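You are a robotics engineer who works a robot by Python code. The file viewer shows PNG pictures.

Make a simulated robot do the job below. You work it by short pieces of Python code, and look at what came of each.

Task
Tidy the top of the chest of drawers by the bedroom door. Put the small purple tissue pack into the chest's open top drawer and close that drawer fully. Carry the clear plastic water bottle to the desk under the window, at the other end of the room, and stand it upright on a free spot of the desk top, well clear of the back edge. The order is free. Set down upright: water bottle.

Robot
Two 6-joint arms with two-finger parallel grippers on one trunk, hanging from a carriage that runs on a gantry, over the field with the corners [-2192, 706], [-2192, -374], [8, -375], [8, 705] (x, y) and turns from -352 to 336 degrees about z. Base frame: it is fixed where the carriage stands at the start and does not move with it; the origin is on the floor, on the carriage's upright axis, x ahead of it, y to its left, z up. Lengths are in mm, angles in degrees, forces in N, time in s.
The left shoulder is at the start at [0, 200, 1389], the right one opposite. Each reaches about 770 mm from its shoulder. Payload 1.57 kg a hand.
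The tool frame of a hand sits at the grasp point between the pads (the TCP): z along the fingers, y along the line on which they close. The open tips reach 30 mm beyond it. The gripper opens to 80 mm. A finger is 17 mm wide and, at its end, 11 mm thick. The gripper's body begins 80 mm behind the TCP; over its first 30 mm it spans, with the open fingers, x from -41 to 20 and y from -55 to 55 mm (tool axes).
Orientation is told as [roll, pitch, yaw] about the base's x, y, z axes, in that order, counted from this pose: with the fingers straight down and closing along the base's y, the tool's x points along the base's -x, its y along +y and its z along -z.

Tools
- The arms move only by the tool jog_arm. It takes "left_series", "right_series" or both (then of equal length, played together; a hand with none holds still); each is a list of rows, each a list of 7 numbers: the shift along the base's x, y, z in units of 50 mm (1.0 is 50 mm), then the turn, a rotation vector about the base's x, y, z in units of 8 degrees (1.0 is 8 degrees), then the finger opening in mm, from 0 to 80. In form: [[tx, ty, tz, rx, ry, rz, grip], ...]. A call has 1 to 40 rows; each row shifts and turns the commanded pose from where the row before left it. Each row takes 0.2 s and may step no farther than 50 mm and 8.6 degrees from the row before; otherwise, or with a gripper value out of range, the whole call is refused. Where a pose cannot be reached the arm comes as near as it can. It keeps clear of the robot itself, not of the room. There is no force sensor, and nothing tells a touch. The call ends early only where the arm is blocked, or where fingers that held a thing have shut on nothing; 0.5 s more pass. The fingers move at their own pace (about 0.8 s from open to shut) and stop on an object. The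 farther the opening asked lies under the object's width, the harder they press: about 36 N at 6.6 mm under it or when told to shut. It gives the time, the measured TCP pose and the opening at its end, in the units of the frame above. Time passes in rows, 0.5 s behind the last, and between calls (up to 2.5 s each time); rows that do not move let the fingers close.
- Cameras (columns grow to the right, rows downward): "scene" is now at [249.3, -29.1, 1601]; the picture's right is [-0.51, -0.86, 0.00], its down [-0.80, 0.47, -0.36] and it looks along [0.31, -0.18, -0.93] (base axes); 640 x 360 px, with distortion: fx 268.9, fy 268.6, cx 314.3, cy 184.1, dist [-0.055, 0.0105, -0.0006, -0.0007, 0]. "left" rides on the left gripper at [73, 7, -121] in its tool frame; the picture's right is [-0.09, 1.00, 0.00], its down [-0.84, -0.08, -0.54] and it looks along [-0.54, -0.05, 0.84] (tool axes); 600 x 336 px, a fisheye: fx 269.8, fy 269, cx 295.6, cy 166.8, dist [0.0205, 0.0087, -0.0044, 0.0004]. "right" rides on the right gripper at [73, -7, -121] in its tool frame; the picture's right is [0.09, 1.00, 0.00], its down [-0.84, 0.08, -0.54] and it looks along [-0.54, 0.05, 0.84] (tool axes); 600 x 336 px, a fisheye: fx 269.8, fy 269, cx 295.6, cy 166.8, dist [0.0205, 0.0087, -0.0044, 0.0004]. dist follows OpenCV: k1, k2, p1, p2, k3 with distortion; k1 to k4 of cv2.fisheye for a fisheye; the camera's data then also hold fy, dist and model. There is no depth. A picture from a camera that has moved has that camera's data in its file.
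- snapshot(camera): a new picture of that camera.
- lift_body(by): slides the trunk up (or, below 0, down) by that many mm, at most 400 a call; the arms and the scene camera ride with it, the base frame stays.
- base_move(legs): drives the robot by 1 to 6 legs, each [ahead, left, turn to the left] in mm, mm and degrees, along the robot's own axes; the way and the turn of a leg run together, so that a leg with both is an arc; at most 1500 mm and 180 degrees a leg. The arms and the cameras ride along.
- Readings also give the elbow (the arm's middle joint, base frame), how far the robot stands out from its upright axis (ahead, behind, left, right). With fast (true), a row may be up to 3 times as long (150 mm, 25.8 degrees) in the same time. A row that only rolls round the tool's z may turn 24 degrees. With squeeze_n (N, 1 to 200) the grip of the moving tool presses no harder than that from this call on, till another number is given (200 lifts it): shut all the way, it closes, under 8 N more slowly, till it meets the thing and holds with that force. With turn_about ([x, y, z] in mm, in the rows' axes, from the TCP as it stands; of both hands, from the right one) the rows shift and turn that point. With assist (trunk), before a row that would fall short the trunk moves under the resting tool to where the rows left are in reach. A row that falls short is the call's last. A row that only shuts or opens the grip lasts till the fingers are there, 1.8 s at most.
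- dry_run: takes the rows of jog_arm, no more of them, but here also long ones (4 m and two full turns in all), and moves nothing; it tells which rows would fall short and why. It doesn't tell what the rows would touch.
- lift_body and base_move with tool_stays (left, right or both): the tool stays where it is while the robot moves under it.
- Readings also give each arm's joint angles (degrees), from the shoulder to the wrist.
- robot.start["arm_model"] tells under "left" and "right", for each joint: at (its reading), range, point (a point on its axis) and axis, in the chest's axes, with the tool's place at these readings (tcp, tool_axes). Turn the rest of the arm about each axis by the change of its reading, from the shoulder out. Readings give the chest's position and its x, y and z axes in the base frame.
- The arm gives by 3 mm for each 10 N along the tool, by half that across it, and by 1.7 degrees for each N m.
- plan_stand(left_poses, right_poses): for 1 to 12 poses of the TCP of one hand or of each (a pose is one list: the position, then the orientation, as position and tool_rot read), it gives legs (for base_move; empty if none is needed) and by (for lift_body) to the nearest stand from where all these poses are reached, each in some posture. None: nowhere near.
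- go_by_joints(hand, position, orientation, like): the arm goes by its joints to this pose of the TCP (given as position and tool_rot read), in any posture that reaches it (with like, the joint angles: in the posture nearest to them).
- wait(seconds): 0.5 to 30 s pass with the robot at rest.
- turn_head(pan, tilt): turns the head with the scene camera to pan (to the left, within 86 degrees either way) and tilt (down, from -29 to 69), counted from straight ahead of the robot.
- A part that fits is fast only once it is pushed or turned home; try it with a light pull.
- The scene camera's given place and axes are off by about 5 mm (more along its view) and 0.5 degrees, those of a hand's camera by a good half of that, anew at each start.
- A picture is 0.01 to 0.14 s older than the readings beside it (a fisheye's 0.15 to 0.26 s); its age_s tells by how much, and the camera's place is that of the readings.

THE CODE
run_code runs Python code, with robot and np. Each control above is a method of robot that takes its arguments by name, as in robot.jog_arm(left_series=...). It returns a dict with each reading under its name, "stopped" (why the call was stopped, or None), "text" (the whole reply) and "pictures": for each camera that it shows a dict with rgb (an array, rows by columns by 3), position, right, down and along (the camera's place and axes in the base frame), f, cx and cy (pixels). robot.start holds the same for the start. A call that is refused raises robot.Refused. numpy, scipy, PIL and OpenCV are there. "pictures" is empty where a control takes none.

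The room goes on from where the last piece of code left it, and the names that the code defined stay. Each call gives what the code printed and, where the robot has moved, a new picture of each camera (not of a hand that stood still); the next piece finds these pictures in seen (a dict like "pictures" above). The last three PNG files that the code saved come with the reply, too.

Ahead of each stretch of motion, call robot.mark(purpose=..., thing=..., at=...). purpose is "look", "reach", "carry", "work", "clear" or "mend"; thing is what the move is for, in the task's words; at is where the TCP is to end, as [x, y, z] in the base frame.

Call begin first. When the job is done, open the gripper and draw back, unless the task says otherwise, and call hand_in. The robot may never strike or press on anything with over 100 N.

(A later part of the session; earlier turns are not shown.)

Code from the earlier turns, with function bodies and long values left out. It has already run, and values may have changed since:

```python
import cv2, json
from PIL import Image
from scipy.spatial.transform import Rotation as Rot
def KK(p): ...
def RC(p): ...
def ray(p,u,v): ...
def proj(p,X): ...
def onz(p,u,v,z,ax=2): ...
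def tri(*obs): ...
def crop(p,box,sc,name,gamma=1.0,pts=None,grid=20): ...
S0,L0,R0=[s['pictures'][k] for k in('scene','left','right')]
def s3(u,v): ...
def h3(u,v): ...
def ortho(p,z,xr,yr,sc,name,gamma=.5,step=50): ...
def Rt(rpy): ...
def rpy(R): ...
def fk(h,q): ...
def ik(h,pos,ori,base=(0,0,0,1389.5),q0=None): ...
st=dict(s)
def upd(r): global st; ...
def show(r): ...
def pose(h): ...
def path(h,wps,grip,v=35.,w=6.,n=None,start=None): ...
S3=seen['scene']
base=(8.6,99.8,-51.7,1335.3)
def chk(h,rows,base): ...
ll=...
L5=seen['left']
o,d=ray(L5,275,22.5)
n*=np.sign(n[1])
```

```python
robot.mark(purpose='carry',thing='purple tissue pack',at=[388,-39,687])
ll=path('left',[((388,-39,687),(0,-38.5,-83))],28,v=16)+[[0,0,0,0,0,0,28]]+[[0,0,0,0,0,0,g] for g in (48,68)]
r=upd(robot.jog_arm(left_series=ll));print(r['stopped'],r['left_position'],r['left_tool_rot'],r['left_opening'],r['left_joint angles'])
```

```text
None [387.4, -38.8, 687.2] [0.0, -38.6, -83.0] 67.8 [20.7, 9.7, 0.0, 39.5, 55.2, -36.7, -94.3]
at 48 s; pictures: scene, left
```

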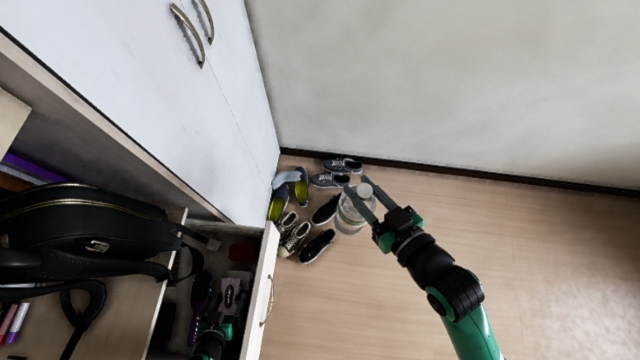

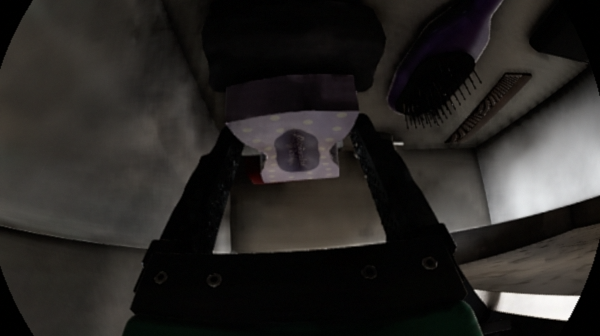

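```python
ll=path('left',[((390,-30,745),(0,-43,-80)),((385,-22,818),(0,-51,-70)),((315,-20,848),(0,-51,-56)),((245,-20,828),(0,-50,-46)),((236,-20,762),(0,-48,-42))],[68,68,50,30,20,20],v=30,w=6)
chk('left',ll,base)
push=path('left',[((515,-20,762),(0,-48,-36))],20,v=20,start=(np.array([236,-20,762.]),Rt((0,-48,-42))))
print(robot.dry_run(left_series=ll+push)['text'],len(ll),len(push))
for x in (300,400,460,515,530): print(ik('left',(x,-20,762),(0,-48,-42),base))
```

```text
[387.8 -38.  692. ] [ -0.  -38.9 -82.9] [ 21.1   8.1   0.   43.2  53.5 -38.2 -92. ] 0.0 cam [378.4  94.7 740.3]
[388.9 -35.6 706.3] [ -0.1 -39.9 -82.4] [ 22.1   4.5   0.   52.1  50.  -41.9 -86.9] 0.0 cam [378.2  97.7 752.3]
[389.8 -32.  730.1] [ -0.  -41.7 -81. ] [ 23.6  -0.2   0.   63.9  47.2 -46.3 -81.4] 0.0 cam [375.8 102.4 771.8]
[389.8 -28.2 759.7] [  0.  -44.5 -78.7] [ 25.1  -5.1   0.   75.4  46.5 -49.8 -76.7] 0.0 cam [369.9 107.5 794.7]
[388.2 -24.5 792. ] [  0.  -48.6 -74.9] [ 26.2 -10.3   0.   86.   47.6 -50.5 -72.5] 0.0 cam [358.6 111.5 817.3]
[385.2 -22.1 817. ] [ -0.  -51.  -70.3] [ 25.  -14.8   0.   94.4  46.  -48.1 -65.5] 0.0 cam [344.6 112.  836.4]
[369.  -20.9 833.1] [  0.1 -51.1 -65.2] [ 18.3 -20.1   0.  102.3  37.4 -42.2 -50.9] 0.0 cam [316.5 109.  852.3]
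[336.6 -20.2 845.1] [  0.1 -51.1 -59.6] [  3.2 -26.4   0.  109.2  15.7 -33.2 -20.2] 0.0 cam [271.5 104.  864.3]
[305.8 -20.  847.6] [ -0.  -50.9 -54.5] [-17.  -29.4   0.  111.4 -20.1 -33.6  26. ] 0.0 cam [230.4  98.1 867.1]
[271.8 -20.  841.5] [ -0.1 -50.6 -50. ] [-40.8 -28.9   0.  109.9 -44.1 -48.5  62.9] 0.0 cam [187.4  91.8 861.8]
[247.  -20.  830.5] [ -0.  -50.1 -46.5] [-51.  -27.2   0.  106.1 -48.7 -55.   75.7] 9.5 cam [156.   86.2 852.1]
[240.2 -20.  812.4] [  0.  -49.4 -44.2] [-52.9 -25.3   0.  100.8 -50.1 -55.   81.3] 14.3 cam [145.1  82.2 835.6]
[236.9 -20.  786.7] [  0.  -48.7 -42.7] [-54.9 -22.2   0.   93.  -52.  -55.   87.8] 13.2 cam [139.4  79.5 811.7]
[236.1 -20.  768.4] [  0.  -48.2 -42.1] [-56.3 -19.8   0.   87.  -53.4 -55.   92.2] 10.3 cam [137.8  78.3 794.7]
[236. -20. 762.] [ -0. -48. -42.] [-56.7 -18.9   0.   84.9 -53.9 -55.   93.8] 8.9 cam [137.6  78.1 788.7]
left hand would fall short: row 11, 12 (row 11: joint 5 at its end (1 is at the shoulder); short by 12.0 mm and 2.0 degrees; another posture of the arm reaches the last pose; with assist the robot looks for a place from which the rows are in reach) 15 17
(array([-33.7, -19.4,   0. ,  85.5, -52.5, -40.1,  77.2]), 0.0, array([ 160.,  293., 1039.]), array([176.,  92., 913.]))
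(array([  1.7, -12.5,   0. ,  80.3, -16.8, -20.9,  21.1]), 0.0, array([ 144.,  249., 1032.]), array([276.,  92., 913.]))
(array([ 14. ,  -4.5,   0. ,  72.8,   9.2, -20.6, -11.5]), 0.0, array([ 173.,  218., 1031.]), array([336.,  92., 913.]))
(array([ 21.4,   4.7,   0. ,  62. ,  24.8, -21.1, -31.2]), 0.0, array([ 216.,  194., 1036.]), array([391.,  92., 913.]))
(array([ 23. ,   7.7,   0. ,  58.1,  28.6, -20.9, -36. ]), 0.0, array([ 230.,  188., 1040.]), array([406.,  92., 913.]))
at 48 s; pictures: scene
```

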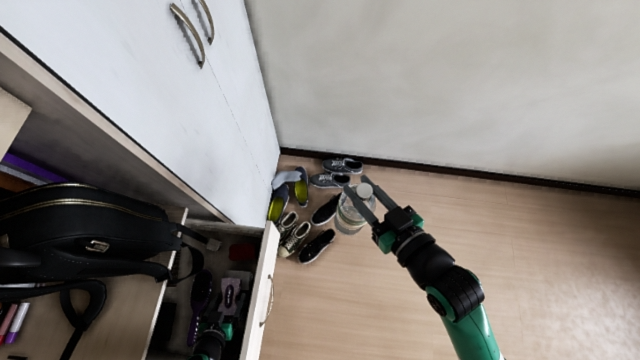

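```python
ll=path('left',[((390,-30,745),(0,-43,-80)),((384,-22,818),(0,-50,-70)),((315,-20,848),(0,-48,-62)),((246,-20,830),(0,-46,-58)),((238,-20,765),(0,-45,-56))],[68,68,50,30,16,16],v=28,w=6)
push=path('left',[((515,-20,765),(0,-47,-36))],16,v=20,start=(np.array([238,-20,765.]),Rt((0,-45,-56))))
d=robot.dry_run(left_series=ll+push);print(d['text'],len(ll),len(push))
if 'every row' in d['text']:
    robot.mark(purpose='reach',thing='top drawer',at=[238,-20,765])
    r=upd(robot.jog_arm(left_series=ll));show(r)
```

```text
every row is in reach 16 17
time_s: 51.3
left_position: [237.7, -20.4, 765.8]
left_tool_rot: [-0.3, -44.9, -55.8]
left_opening: 15.7
left_joint angles: [-46.0, -23.8, 0.0, 91.3, -46.0, -40.6, 70.6]
left_elbow: [177.4, 313.9, 1043.2]
right_position: [69.8, -298.1, 1056.3]
right_tool_rot: [-0.2, -70.3, -51.3]
right_opening: 30.1
right_joint angles: [-0.3, -21.6, 0.0, 142.4, -0.1, -50.7, 0.0]
right_elbow: [-200.0, 40.9, 1040.6]
left joints allow a turn about the tool's z of: [240.0, -100.0]
trunk travel left (down, up): [-495.0, 141.0]
robot x, y, heading: [9.3, 102.2, -51.6]
stands out: [381.0, 142.0, 336.0, 263.0]
chest position: [8.6, 99.8, 1335.3]
chest axes: [[0.6196, -0.7849, -0.0001], [0.7849, 0.6196, 0.0], [0.0, -0.0001, 1.0]]
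head pan, tilt: [-30.6, 68.8]
at 51 s; pictures: scene, left
```

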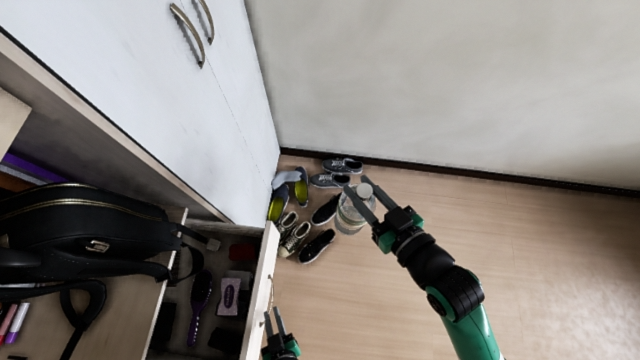

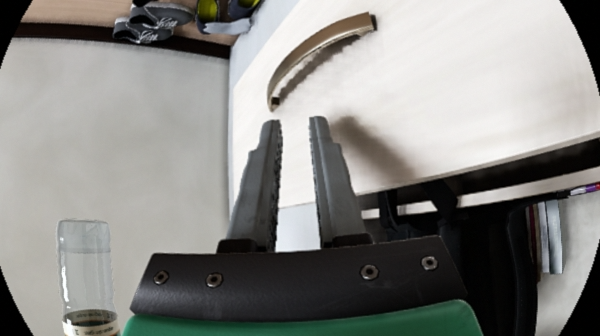

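```python
S4=seen['scene']
robot.mark(purpose='work',thing='top drawer',at=[440,-18,765])
push=path('left',[((440,-18,765),(0,-46.5,-41))],16,v=20)
r=upd(robot.jog_arm(left_series=push));print(r['stopped'],r['left_position'],r['left_tool_rot'],r['left_opening'],r['left_joint angles'])
S5=robot.snapshot(camera='scene')['pictures']['scene']
crop(S4,(60,170,300,360),5,'a.png',.5);crop(S5,(60,170,300,360),5,'b.png',.5)
```

```text
None [439.4, -17.8, 764.5] [-0.6, -46.4, -40.9] 15.2 [10.9, -7.5, 0.0, 77.6, 1.5, -23.7, -1.4]
at 55 s; pictures: scene, left, a.png, b.png
```

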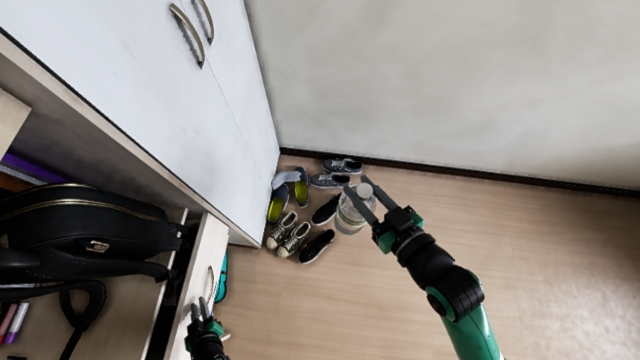

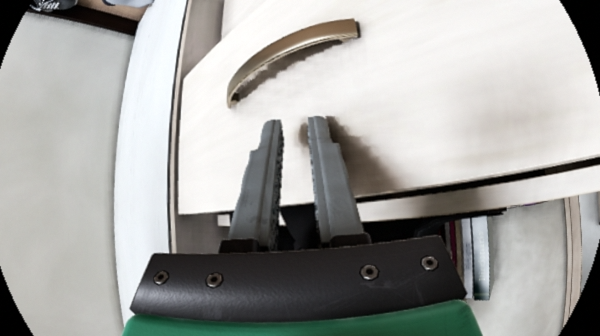

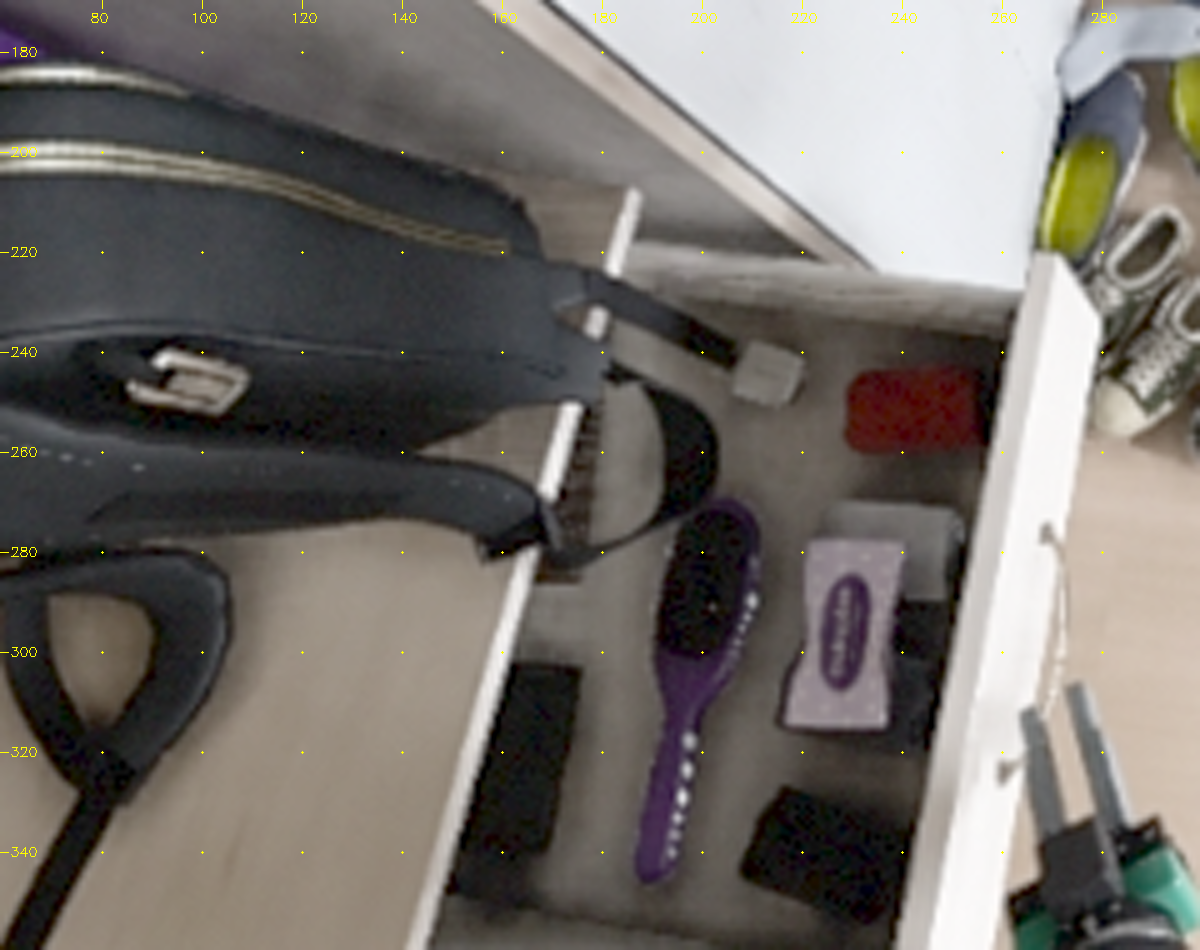

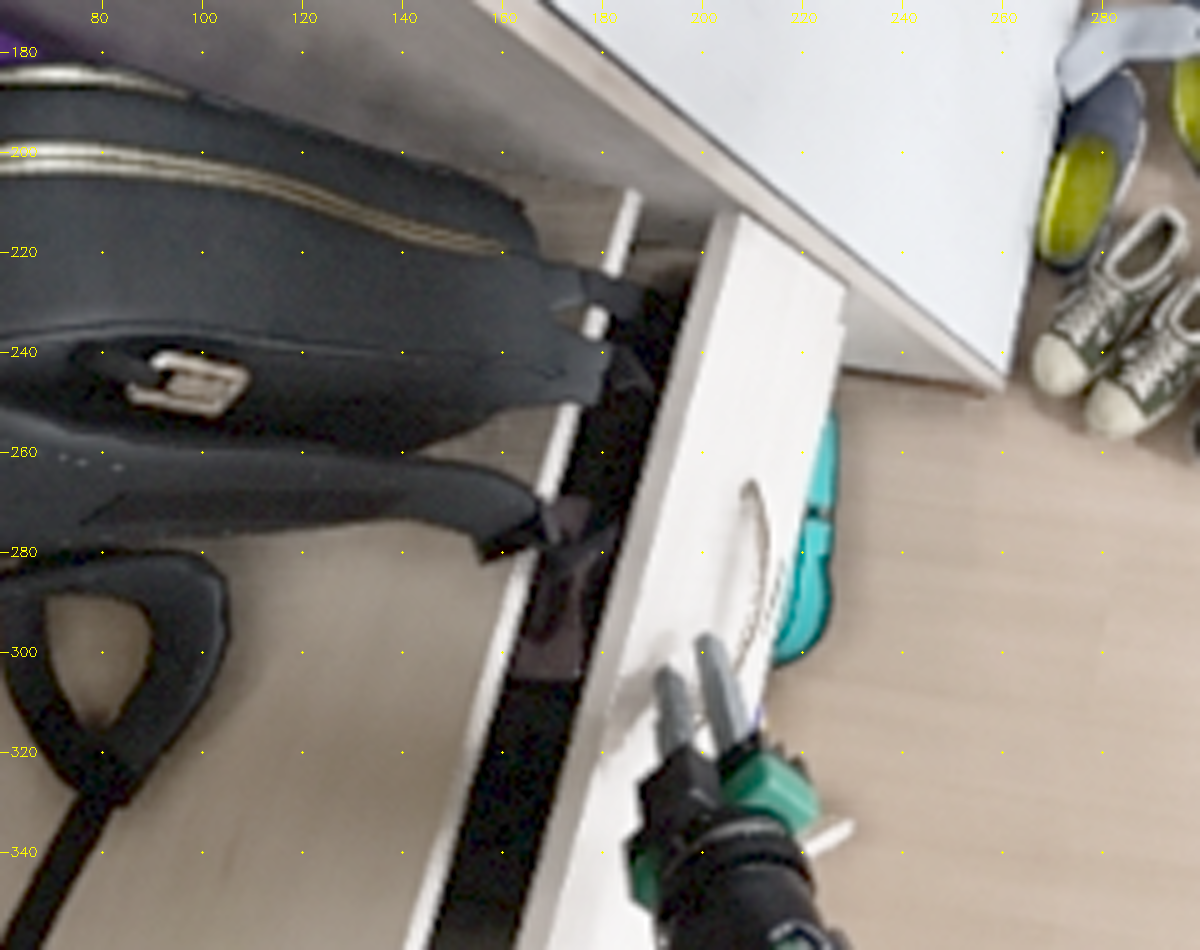

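```python
xo=[onz(S5,u,v,783)[0] for u,v in [(207.5,212.5),(169,358)]];xt=[onz(S5,u,v,802)[0] for u,v in [(185.5,207),(140.5,358)]]
print('outer',xo,'top edge',xt,'before',[onz(S4,u,v,783)[0] for u,v in [(270.5,220.3),(245,358)]])
print('side panel',onz(R0,501,40,785),onz(R0,495.5,38,785))
gap=np.mean(xt)-np.mean(xo);print(gap)
x1=439.4+min(gap,72)-3
robot.mark(purpose='work',thing='top drawer',at=[float(x1),-18,765])
push=path('left',[((x1,-17,764.5),None)],16,v=10)
r=upd(robot.jog_arm(left_series=push));print(x1,r['stopped'],r['left_position'],r['left_tool_rot'],r['left_opening'],r['left_joint angles'])
S6=robot.snapshot(camera='scene')['pictures']['scene']
crop(S6,(60,170,300,360),5,'b.png',.9)
```

```text
outer [np.float64(479.22092906533936), np.float64(476.8199889941146)] top edge [np.float64(539.7662896638797), np.float64(538.9451272164631)] before [np.float64(290.44199095427643), np.float64(287.9907277526717)]
side panel [528.8 167.1 785. ] [529.3 153.  785. ]
61.33524941044436
497.73524941044434 None [497.6, -17.1, 763.3] [-0.3, -46.6, -40.9] 15.2 [19.5, 1.5, 0.0, 67.6, 16.4, -23.8, -21.0]
at 58 s; pictures: scene, left, b.png
```

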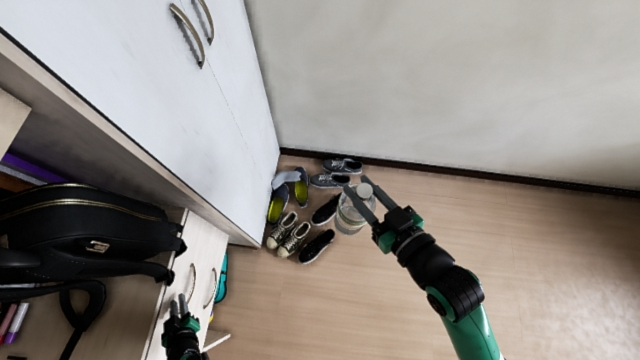

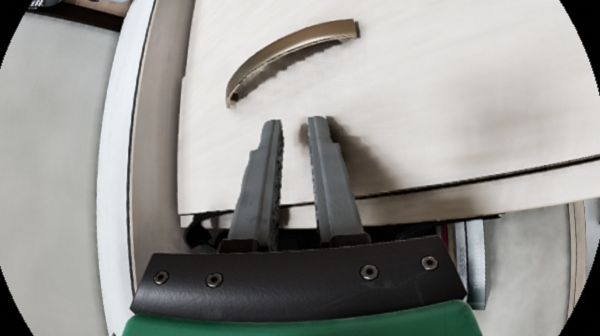

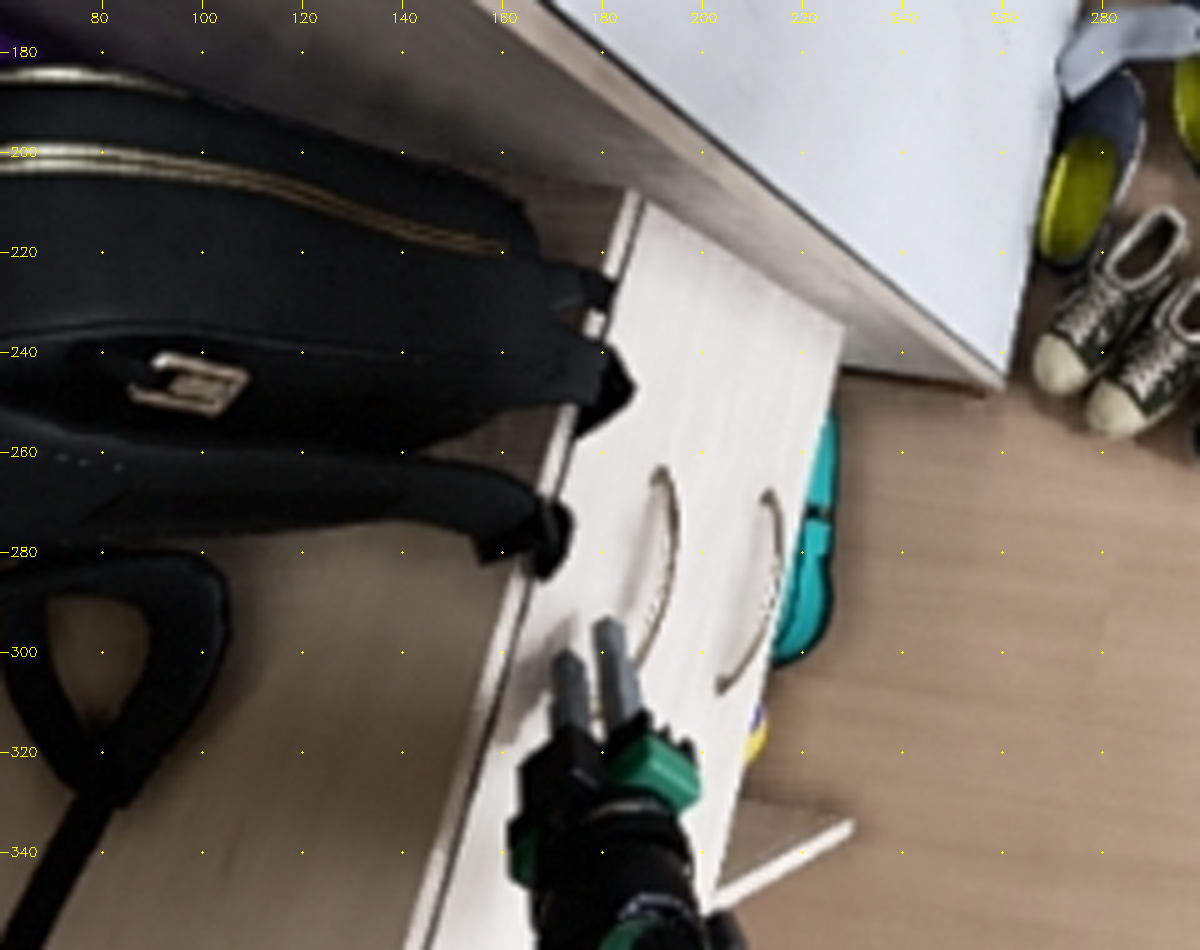

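```python
L6=seen['left']
robot.mark(purpose='work',thing='top drawer',at=[504,-17,764])
r=upd(robot.jog_arm(left_series=[[.04,0,0,0,0,0,16]]*3+[[.02,0,0,0,0,0,16]]));print(r['stopped'],r['left_position'],r['left_tool_rot'],r['left_opening'],r['left_joint angles'])
S7=robot.snapshot(camera='scene')['pictures']['scene'];L7=robot.snapshot(camera='left')['pictures']['left']
crop(S7,(60,170,300,360),5,'b.png',.9)
Image.fromarray(np.vstack([cv2.resize(p['rgb'][0:240,150:600],None,fx=3,fy=3,interpolation=cv2.INTER_CUBIC) for p in(L6,L7)])).save('a.png')
```

```text
None [502.2, -17.9, 763.8] [-0.4, -46.6, -40.8] 14.8 [20.3, 2.3, 0.0, 66.7, 17.8, -23.9, -22.9]
at 59 s; pictures: scene, left, b.png, a.png
```

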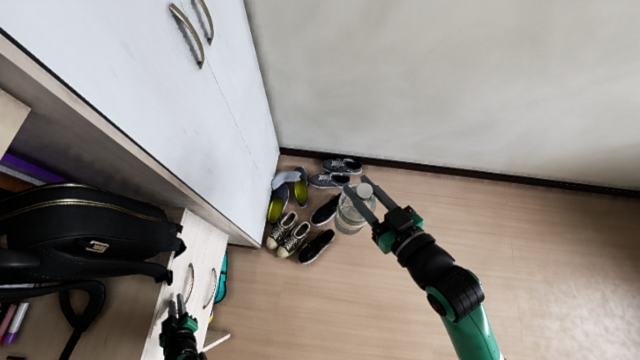

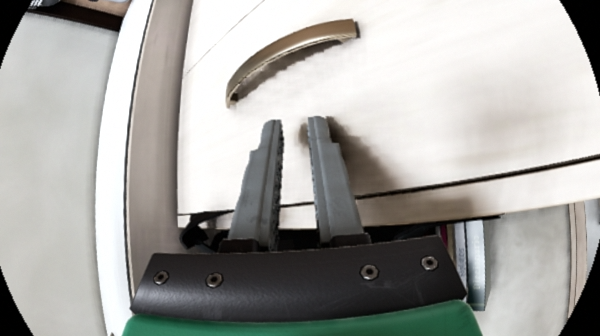

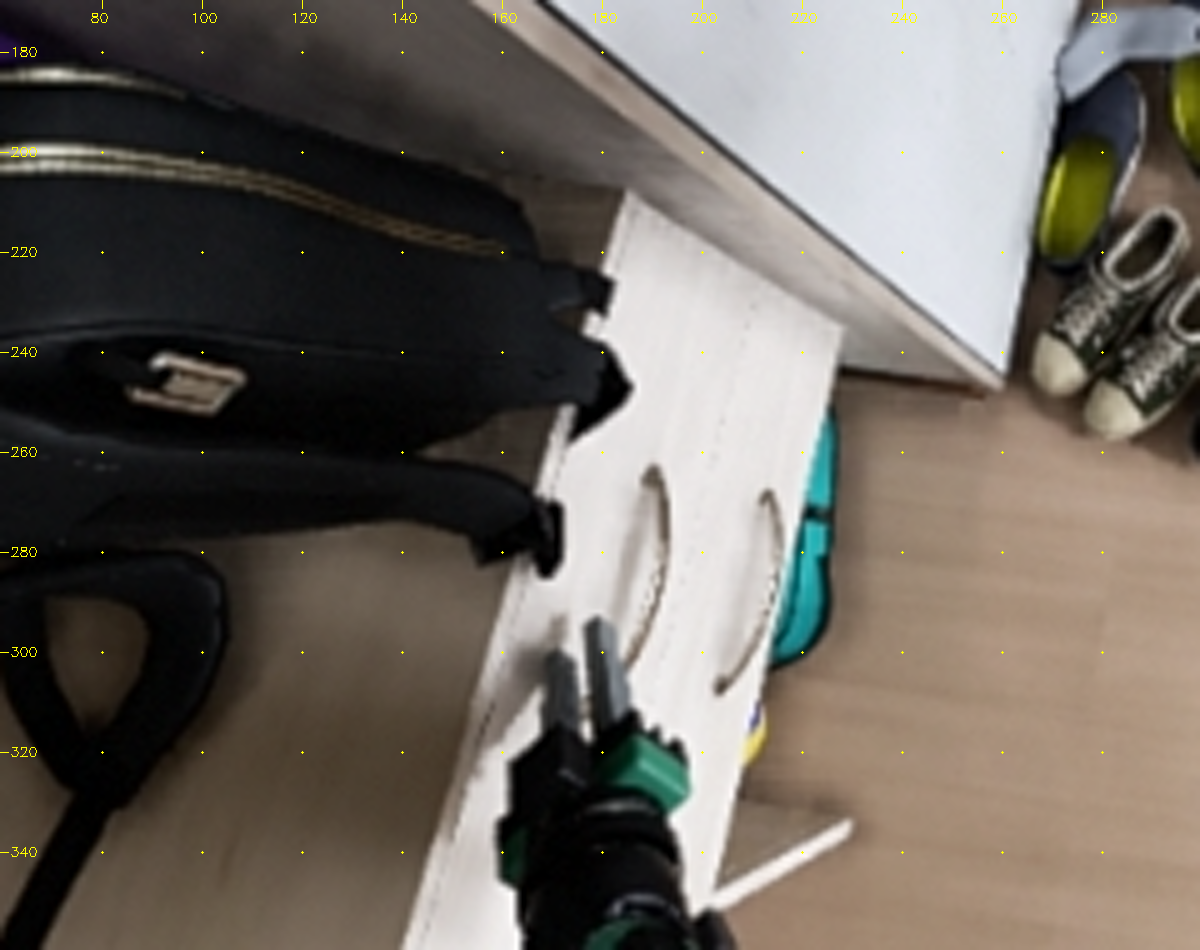

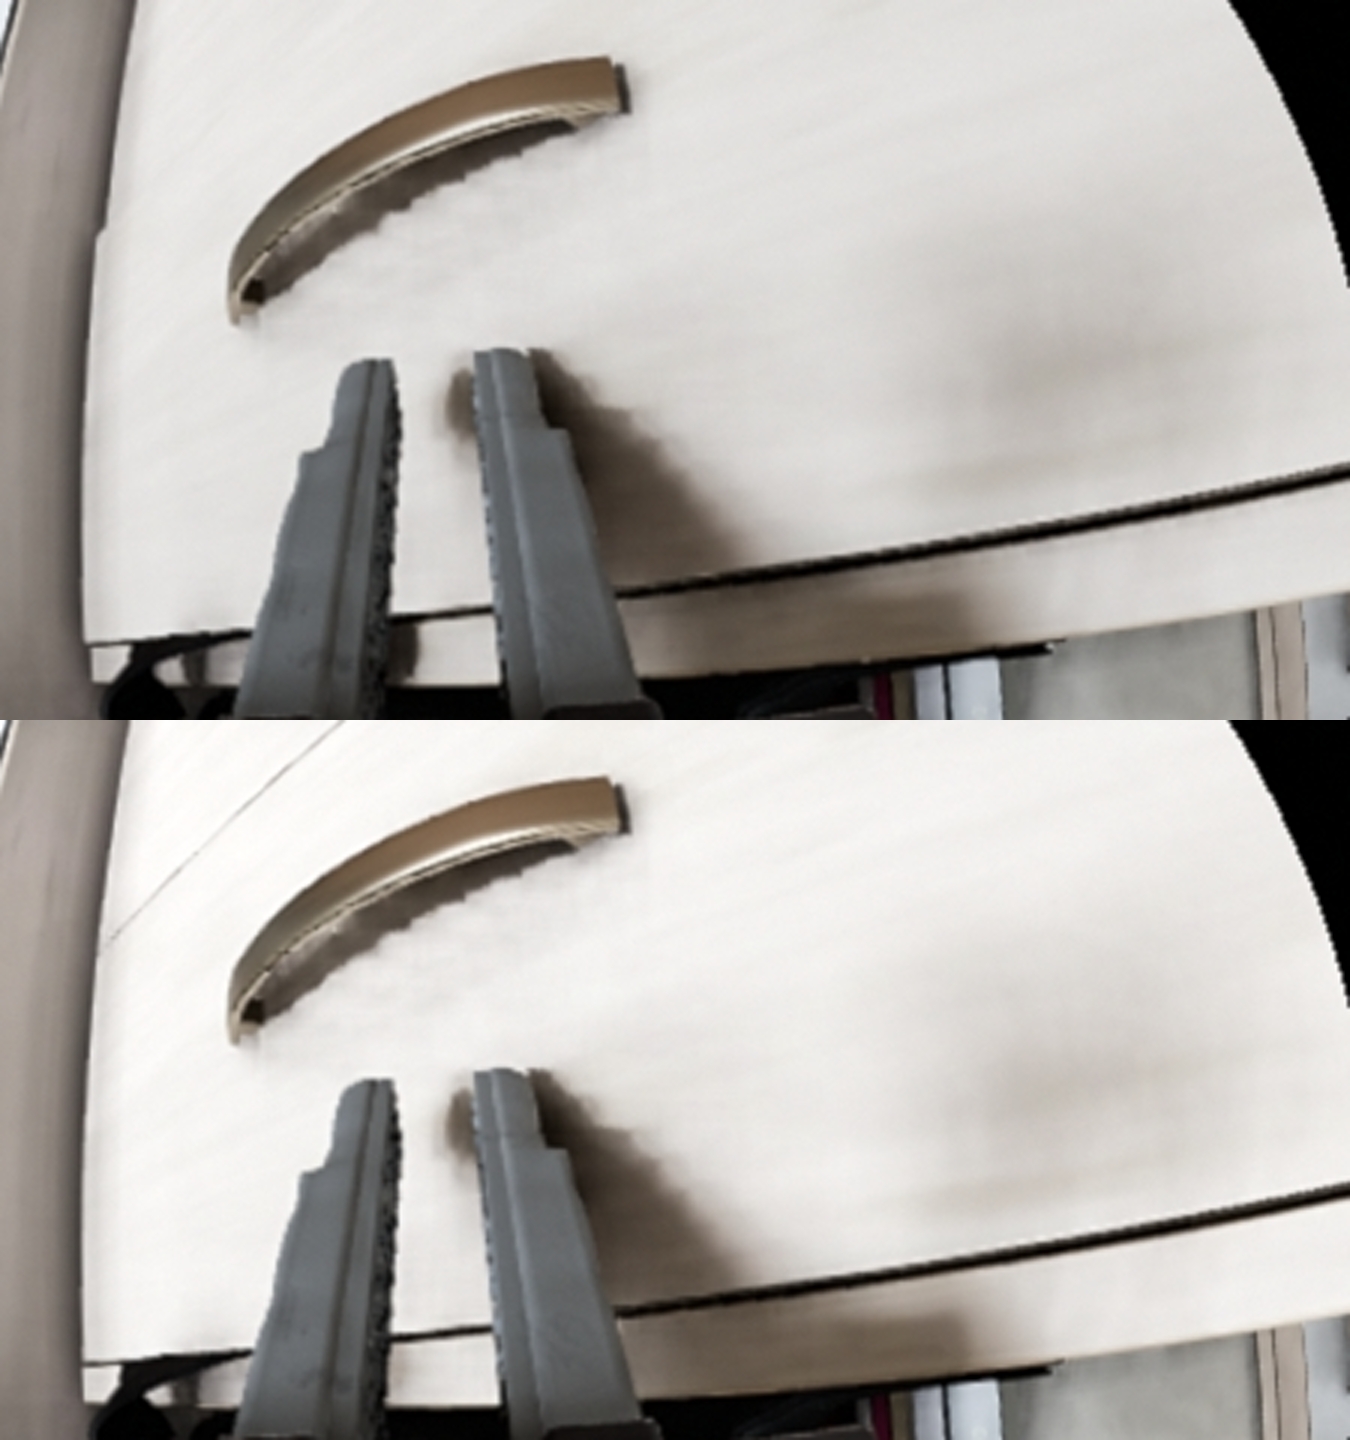

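```python
robot.mark(purpose='clear',thing='top drawer',at=[370,-35,1020])
ll=path('left',[((455,-20,785),(0,-48,-43)),((400,-28,880),(0,-56,-48)),((370,-35,1020),(0,-66,-51.7))],[16,16,50,80],v=38)
d=robot.dry_run(left_series=ll);print(d['text'])
if 'every row' in d['text']:
    r=upd(robot.jog_arm(left_series=ll));print(r['stopped'])
    S8=robot.snapshot(camera='scene')['pictures']['scene'];crop(S8,(60,170,300,360),5,'b.png',1.2)
    robot.mark(purpose='look',thing='desk under the window',at=st['right_position'])
    r=upd(robot.turn_head(pan=-86,tilt=35));show(r)
```

```text
every row is in reach
None
time_s: 63.5
left_position: [373.5, -33.1, 1020.6]
left_tool_rot: [0.5, -65.7, -51.8]
left_opening: 78.6
left_joint angles: [1.3, -26.0, 0.0, 139.8, 1.1, -48.1, -1.3]
left_elbow: [97.5, 300.2, 1048.5]
right_position: [69.7, -298.4, 1056.4]
right_tool_rot: [-0.2, -70.2, -51.4]
right_opening: 30.1
right_joint angles: [-0.3, -21.6, 0.0, 142.4, -0.1, -50.7, 0.0]
right_elbow: [-200.0, 40.9, 1040.6]
trunk travel left (down, up): [-495.0, 141.0]
robot x, y, heading: [9.3, 102.2, -51.6]
stands out: [381.0, 162.0, 264.0, 263.0]
chest position: [8.9, 99.8, 1334.1]
chest axes: [[0.6196, -0.7849, -0.0001], [0.7849, 0.6196, 0.0], [0.0, -0.0001, 1.0]]
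head pan, tilt: [-85.9, 35.0]
at 64 s; pictures: scene, left, b.png
```

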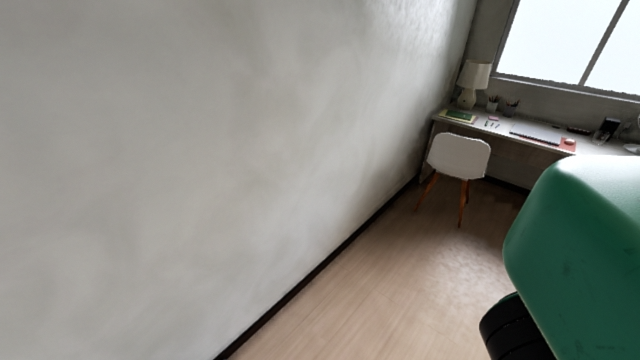

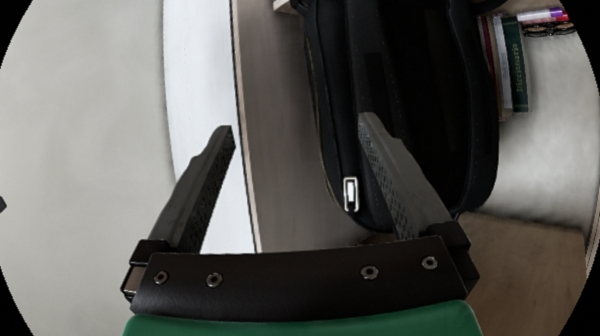

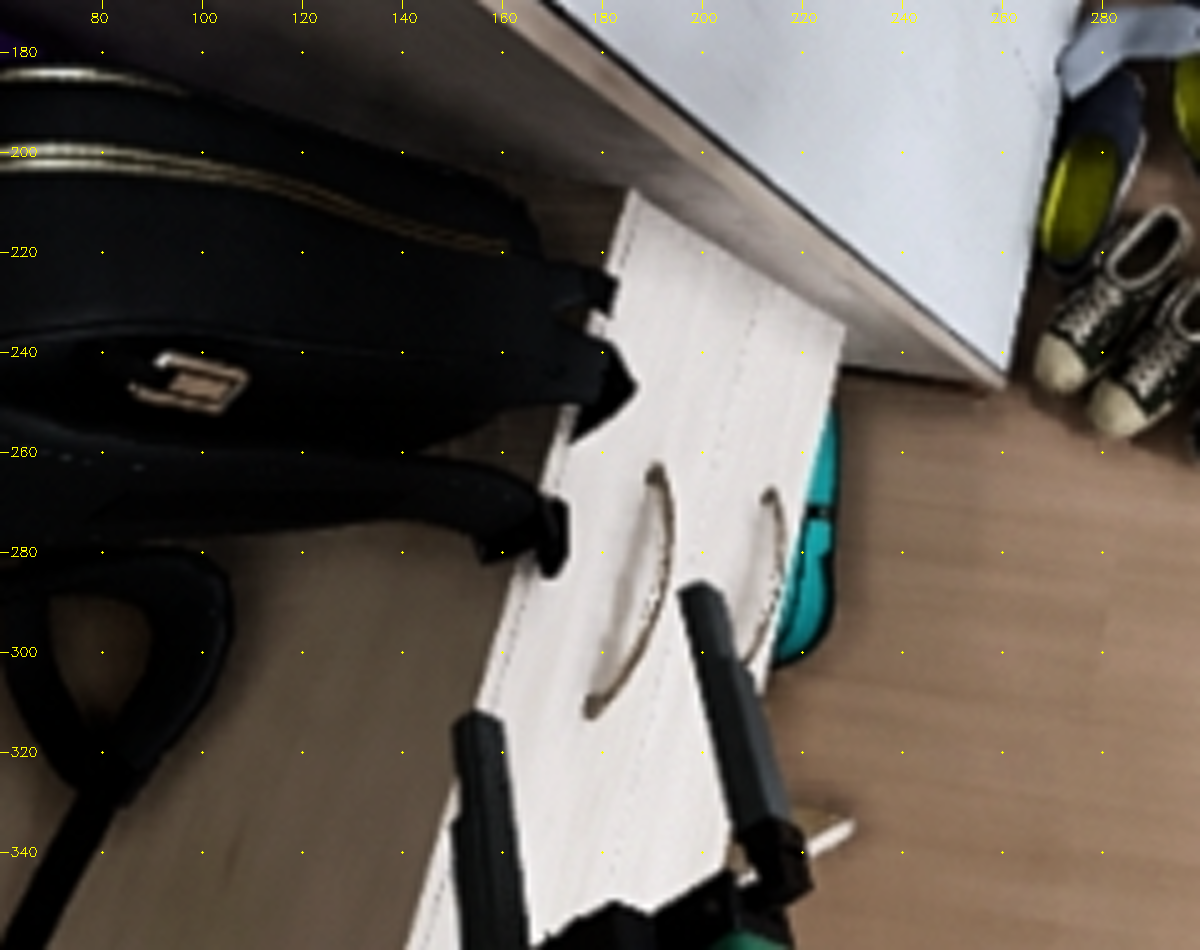

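```python
S9=seen['scene'];print(S9['position'])
print('chair feet',onz(S9,415,210,0),onz(S9,459,227,0),'desk foot',onz(S9,418,181,0))
print('desk edge',[onz(S9,u,v,750) for u,v in[(433,117),(570,153),(640,143)]])
print('floor',[onz(S9,u,v,0) for u,v in[(530,195),(503,250),(480,325),(490,358)]])
crop(S9,(400,40,640,240),5,'a.png',.6)
```

```text
[  64.9 -118.4 1592.3]
chair feet [-1931.8  -691.8     0. ] [-1976.2  -307.9     0. ] desk foot [-2399.4  -878.      0. ]
desk edge [array([-2271.6,  -852.7,   750. ]), array([-2295. ,   127.5,   750. ]), array([-2898.5,   538.8,   750. ])]
floor [array([-2940.3,    87.2,     0. ]), array([-1945.8,    46.3,     0. ]), array([-1194. ,    85.4,     0. ]), array([-1034.7,   185.2,     0. ])]
at 64 s; pictures: a.png
```

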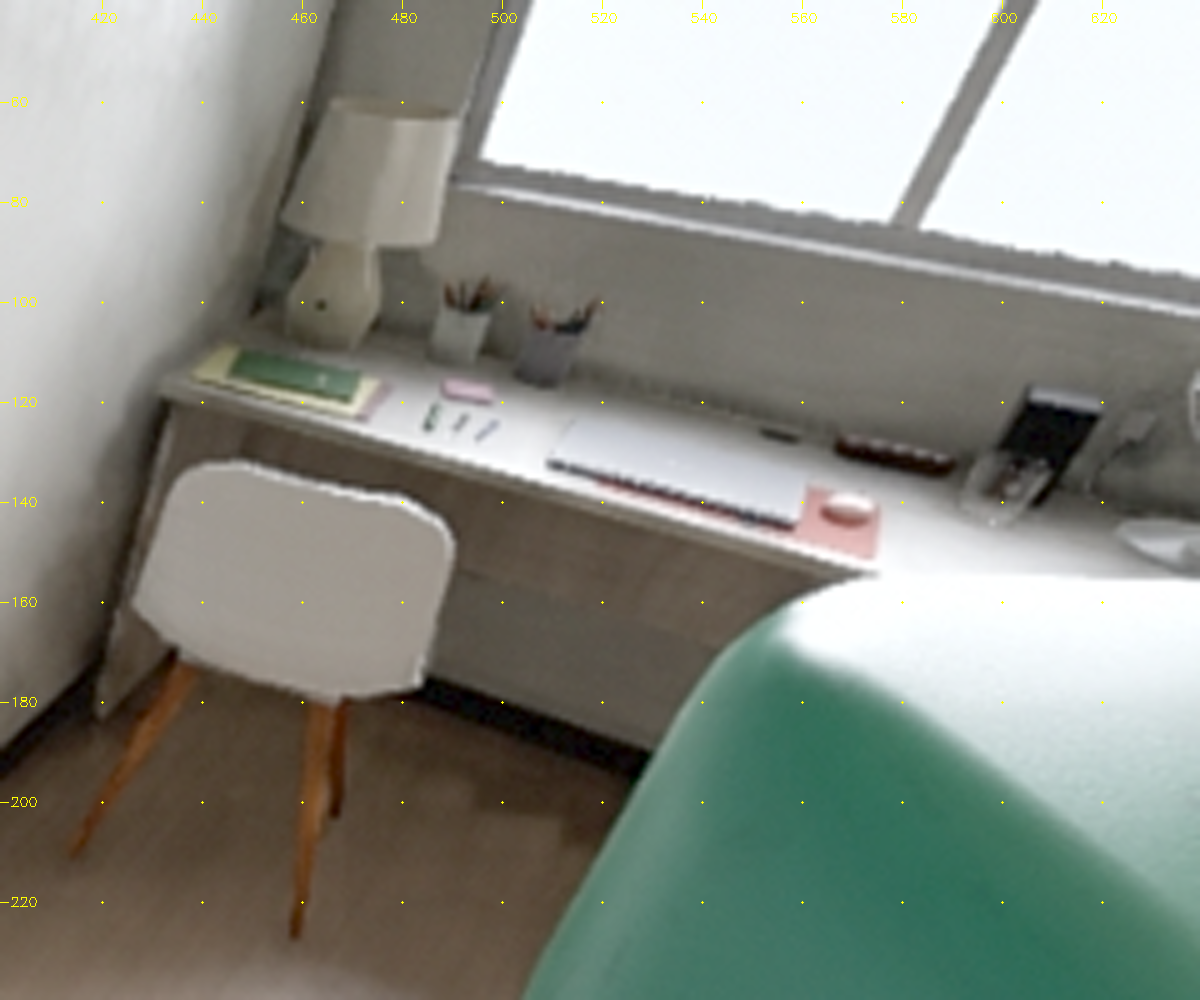

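```python
def leg(x,y,hd):
    x0,y0,h0=st['robot x, y, heading'];dh=(hd-h0+180)%360-180;th=np.radians(dh);a=np.radians(h0)+th/2
    k=1 if abs(th)<1e-4 else (th/2)/np.sin(th/2);dx,dy=x-x0,y-y0
    return [float(k*(dx*np.cos(a)+dy*np.sin(a))),float(k*(-dx*np.sin(a)+dy*np.cos(a))),float(dh)]
lg=leg(-520,20,-180);print(lg)
robot.mark(purpose='carry',thing='water bottle',at=[-2480,280,1020])
r=upd(robot.base_move(legs=[lg]));print(r['stopped'])
r=upd(robot.turn_head(pan=-10,tilt=48));show(r)
```

```text
[378.8119548212498, -548.5559804625552, -128.4]
None
time_s: 85.7
left_position: [-851.5, -175.5, 1020.6]
left_tool_rot: [0.4, -65.7, 179.0]
left_opening: 78.6
left_joint angles: [1.3, -26.0, 0.0, 139.8, 1.1, -48.1, -1.3]
left_elbow: [-416.2, -177.0, 1048.7]
right_position: [-861.7, 226.2, 1057.0]
right_tool_rot: [-0.2, -70.2, 179.4]
right_opening: 30.1
right_joint angles: [-0.3, -21.6, 0.0, 142.4, -0.1, -50.7, 0.0]
right_elbow: [-433.7, 219.4, 1043.8]
trunk travel left (down, up): [-495.0, 141.0]
robot x, y, heading: [-516.2, 19.3, 178.8]
stands out: [381.0, 162.0, 264.0, 263.0]
chest position: [-516.4, 22.2, 1335.5]
chest axes: [[-0.9998, 0.0186, -0.0001], [-0.0186, -0.9998, 0.0], [-0.0001, 0.0, 1.0]]
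head pan, tilt: [-10.0, 47.9]
at 86 s; pictures: scene, right, left
```

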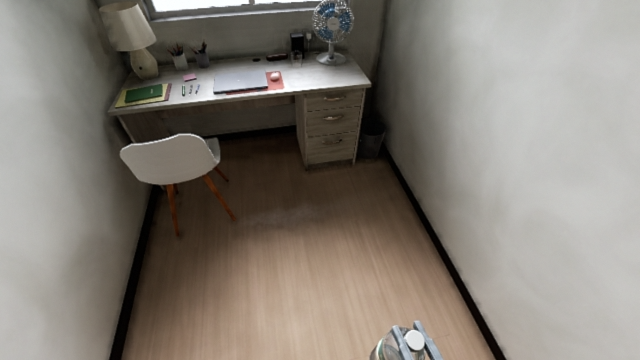

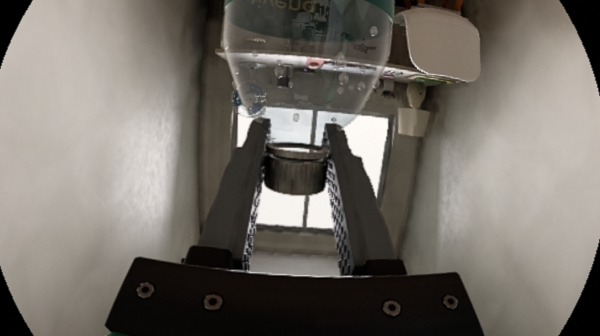

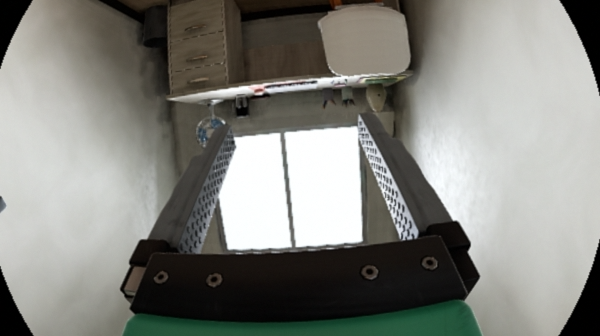

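```python
S10=seen['scene'];L10=seen['left']
print('FR corner',tri((S10,371.5,83.5),(L10,166,98)),'FL',tri((S10,107,111),(L10,412,72.5),(S9,431.5,116.5)))
print('mouse',tri((S10,275,75),(L10,259,92),(S9,568.5,141)))
print('pad FR',tri((S10,284,88.5),(S9,574.5,151.5)))
crop(S10,(200,0,400,120),7,'a.png',.8,grid=10);crop(L10,(150,50,430,150),5,'b.png',.8,grid=10)
ortho(S10,740,(-3000,-2200),(-300,900),1,'c.png',1,step=100);
```

```text
FR corner (array([-2343.8,   734. ,   719.4]), [8.6, 8.6]) FL (array([-2378.3,  -894.5,   708.8]), [16.0, 22.6, 7.0])
mouse (array([-2519.2,   118.9,   750.6]), [4.1, 18.0, 14.6])
pad FR (array([-2324.6,   151. ,   757.3]), [2.4, 2.4])
at 86 s; pictures: a.png, b.png, c.png
```

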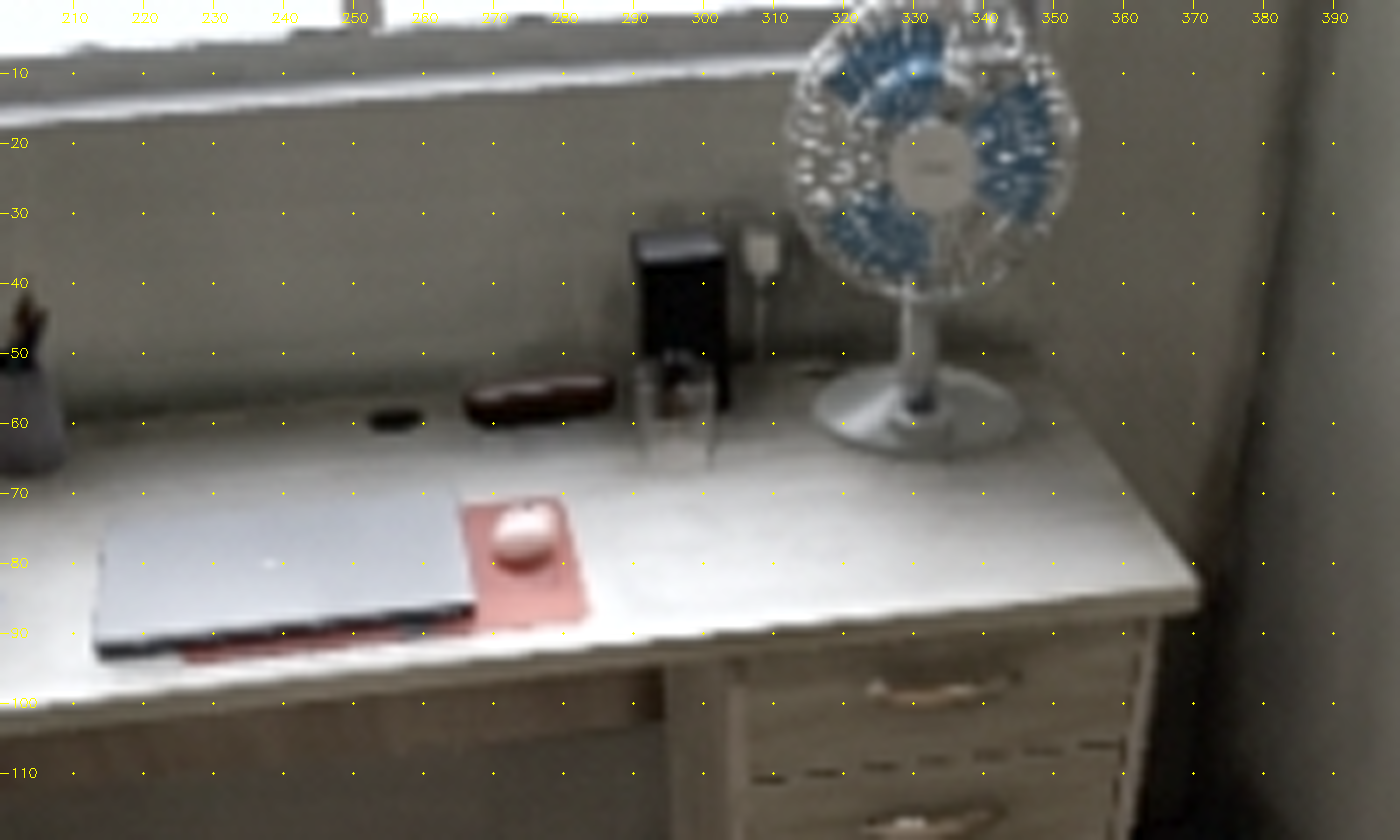

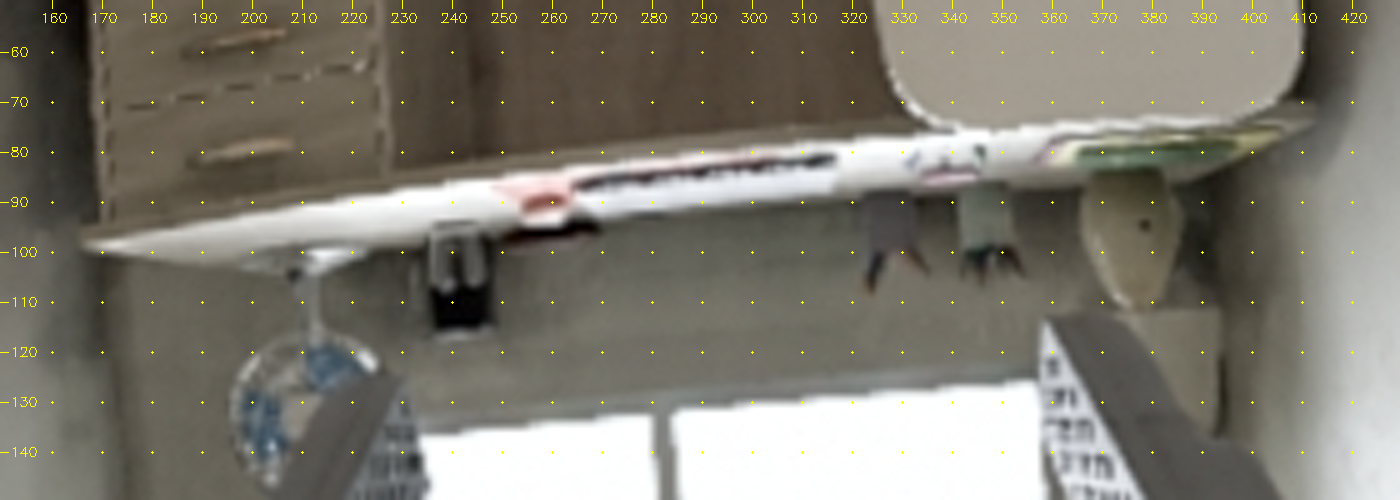

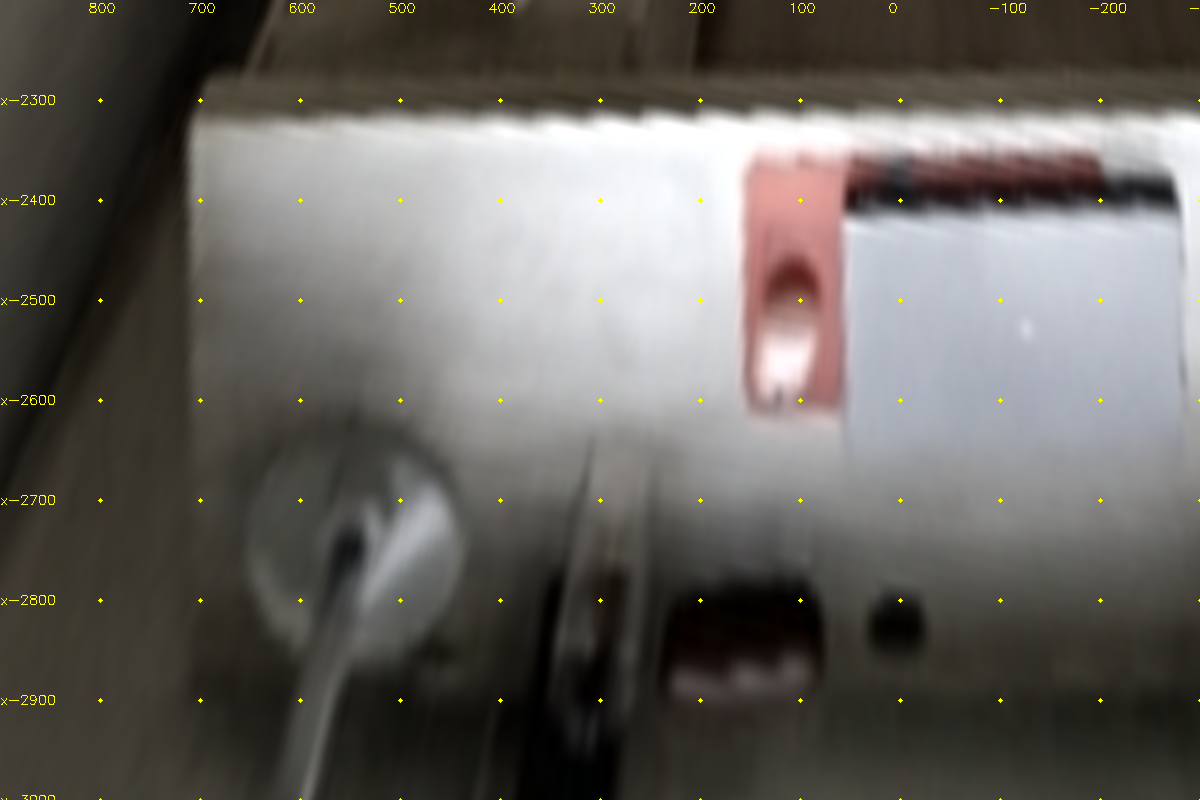

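```python
lg=leg(-1950,170,180);print(lg)
robot.mark(purpose='carry',thing='water bottle',at=[-2480,350,1000])
r=upd(robot.base_move(legs=[lg]));print(r['stopped'])
r=upd(robot.turn_head(pan=-10,tilt=66));show(r)
```

```text
[1435.3257150717013, -135.67977276925032, 1.1999999999999886]
None
time_s: 132.2
left_position: [-2274.8, -17.0, 1021.6]
left_tool_rot: [0.4, -65.6, 179.1]
left_opening: 78.6
left_joint angles: [1.3, -26.0, 0.0, 139.8, 1.1, -48.1, -1.3]
left_elbow: [-1842.5, -17.2, 1049.2]
right_position: [-2288.3, 385.4, 1056.3]
right_tool_rot: [-0.2, -70.2, 179.5]
right_opening: 30.1
right_joint angles: [-0.3, -21.6, 0.0, 142.4, -0.1, -50.7, 0.0]
right_elbow: [-1857.2, 380.2, 1041.5]
trunk travel left (down, up): [-495.0, 141.0]
robot x, y, heading: [-1946.1, 184.1, 178.8]
stands out: [381.0, 162.0, 264.0, 263.0]
chest position: [-1941.3, 182.6, 1335.3]
chest axes: [[-0.9999, 0.0157, -0.0001], [-0.0157, -0.9999, 0.0], [-0.0001, 0.0, 1.0]]
head pan, tilt: [-10.0, 66.0]
at 132 s; pictures: scene, right, left
```

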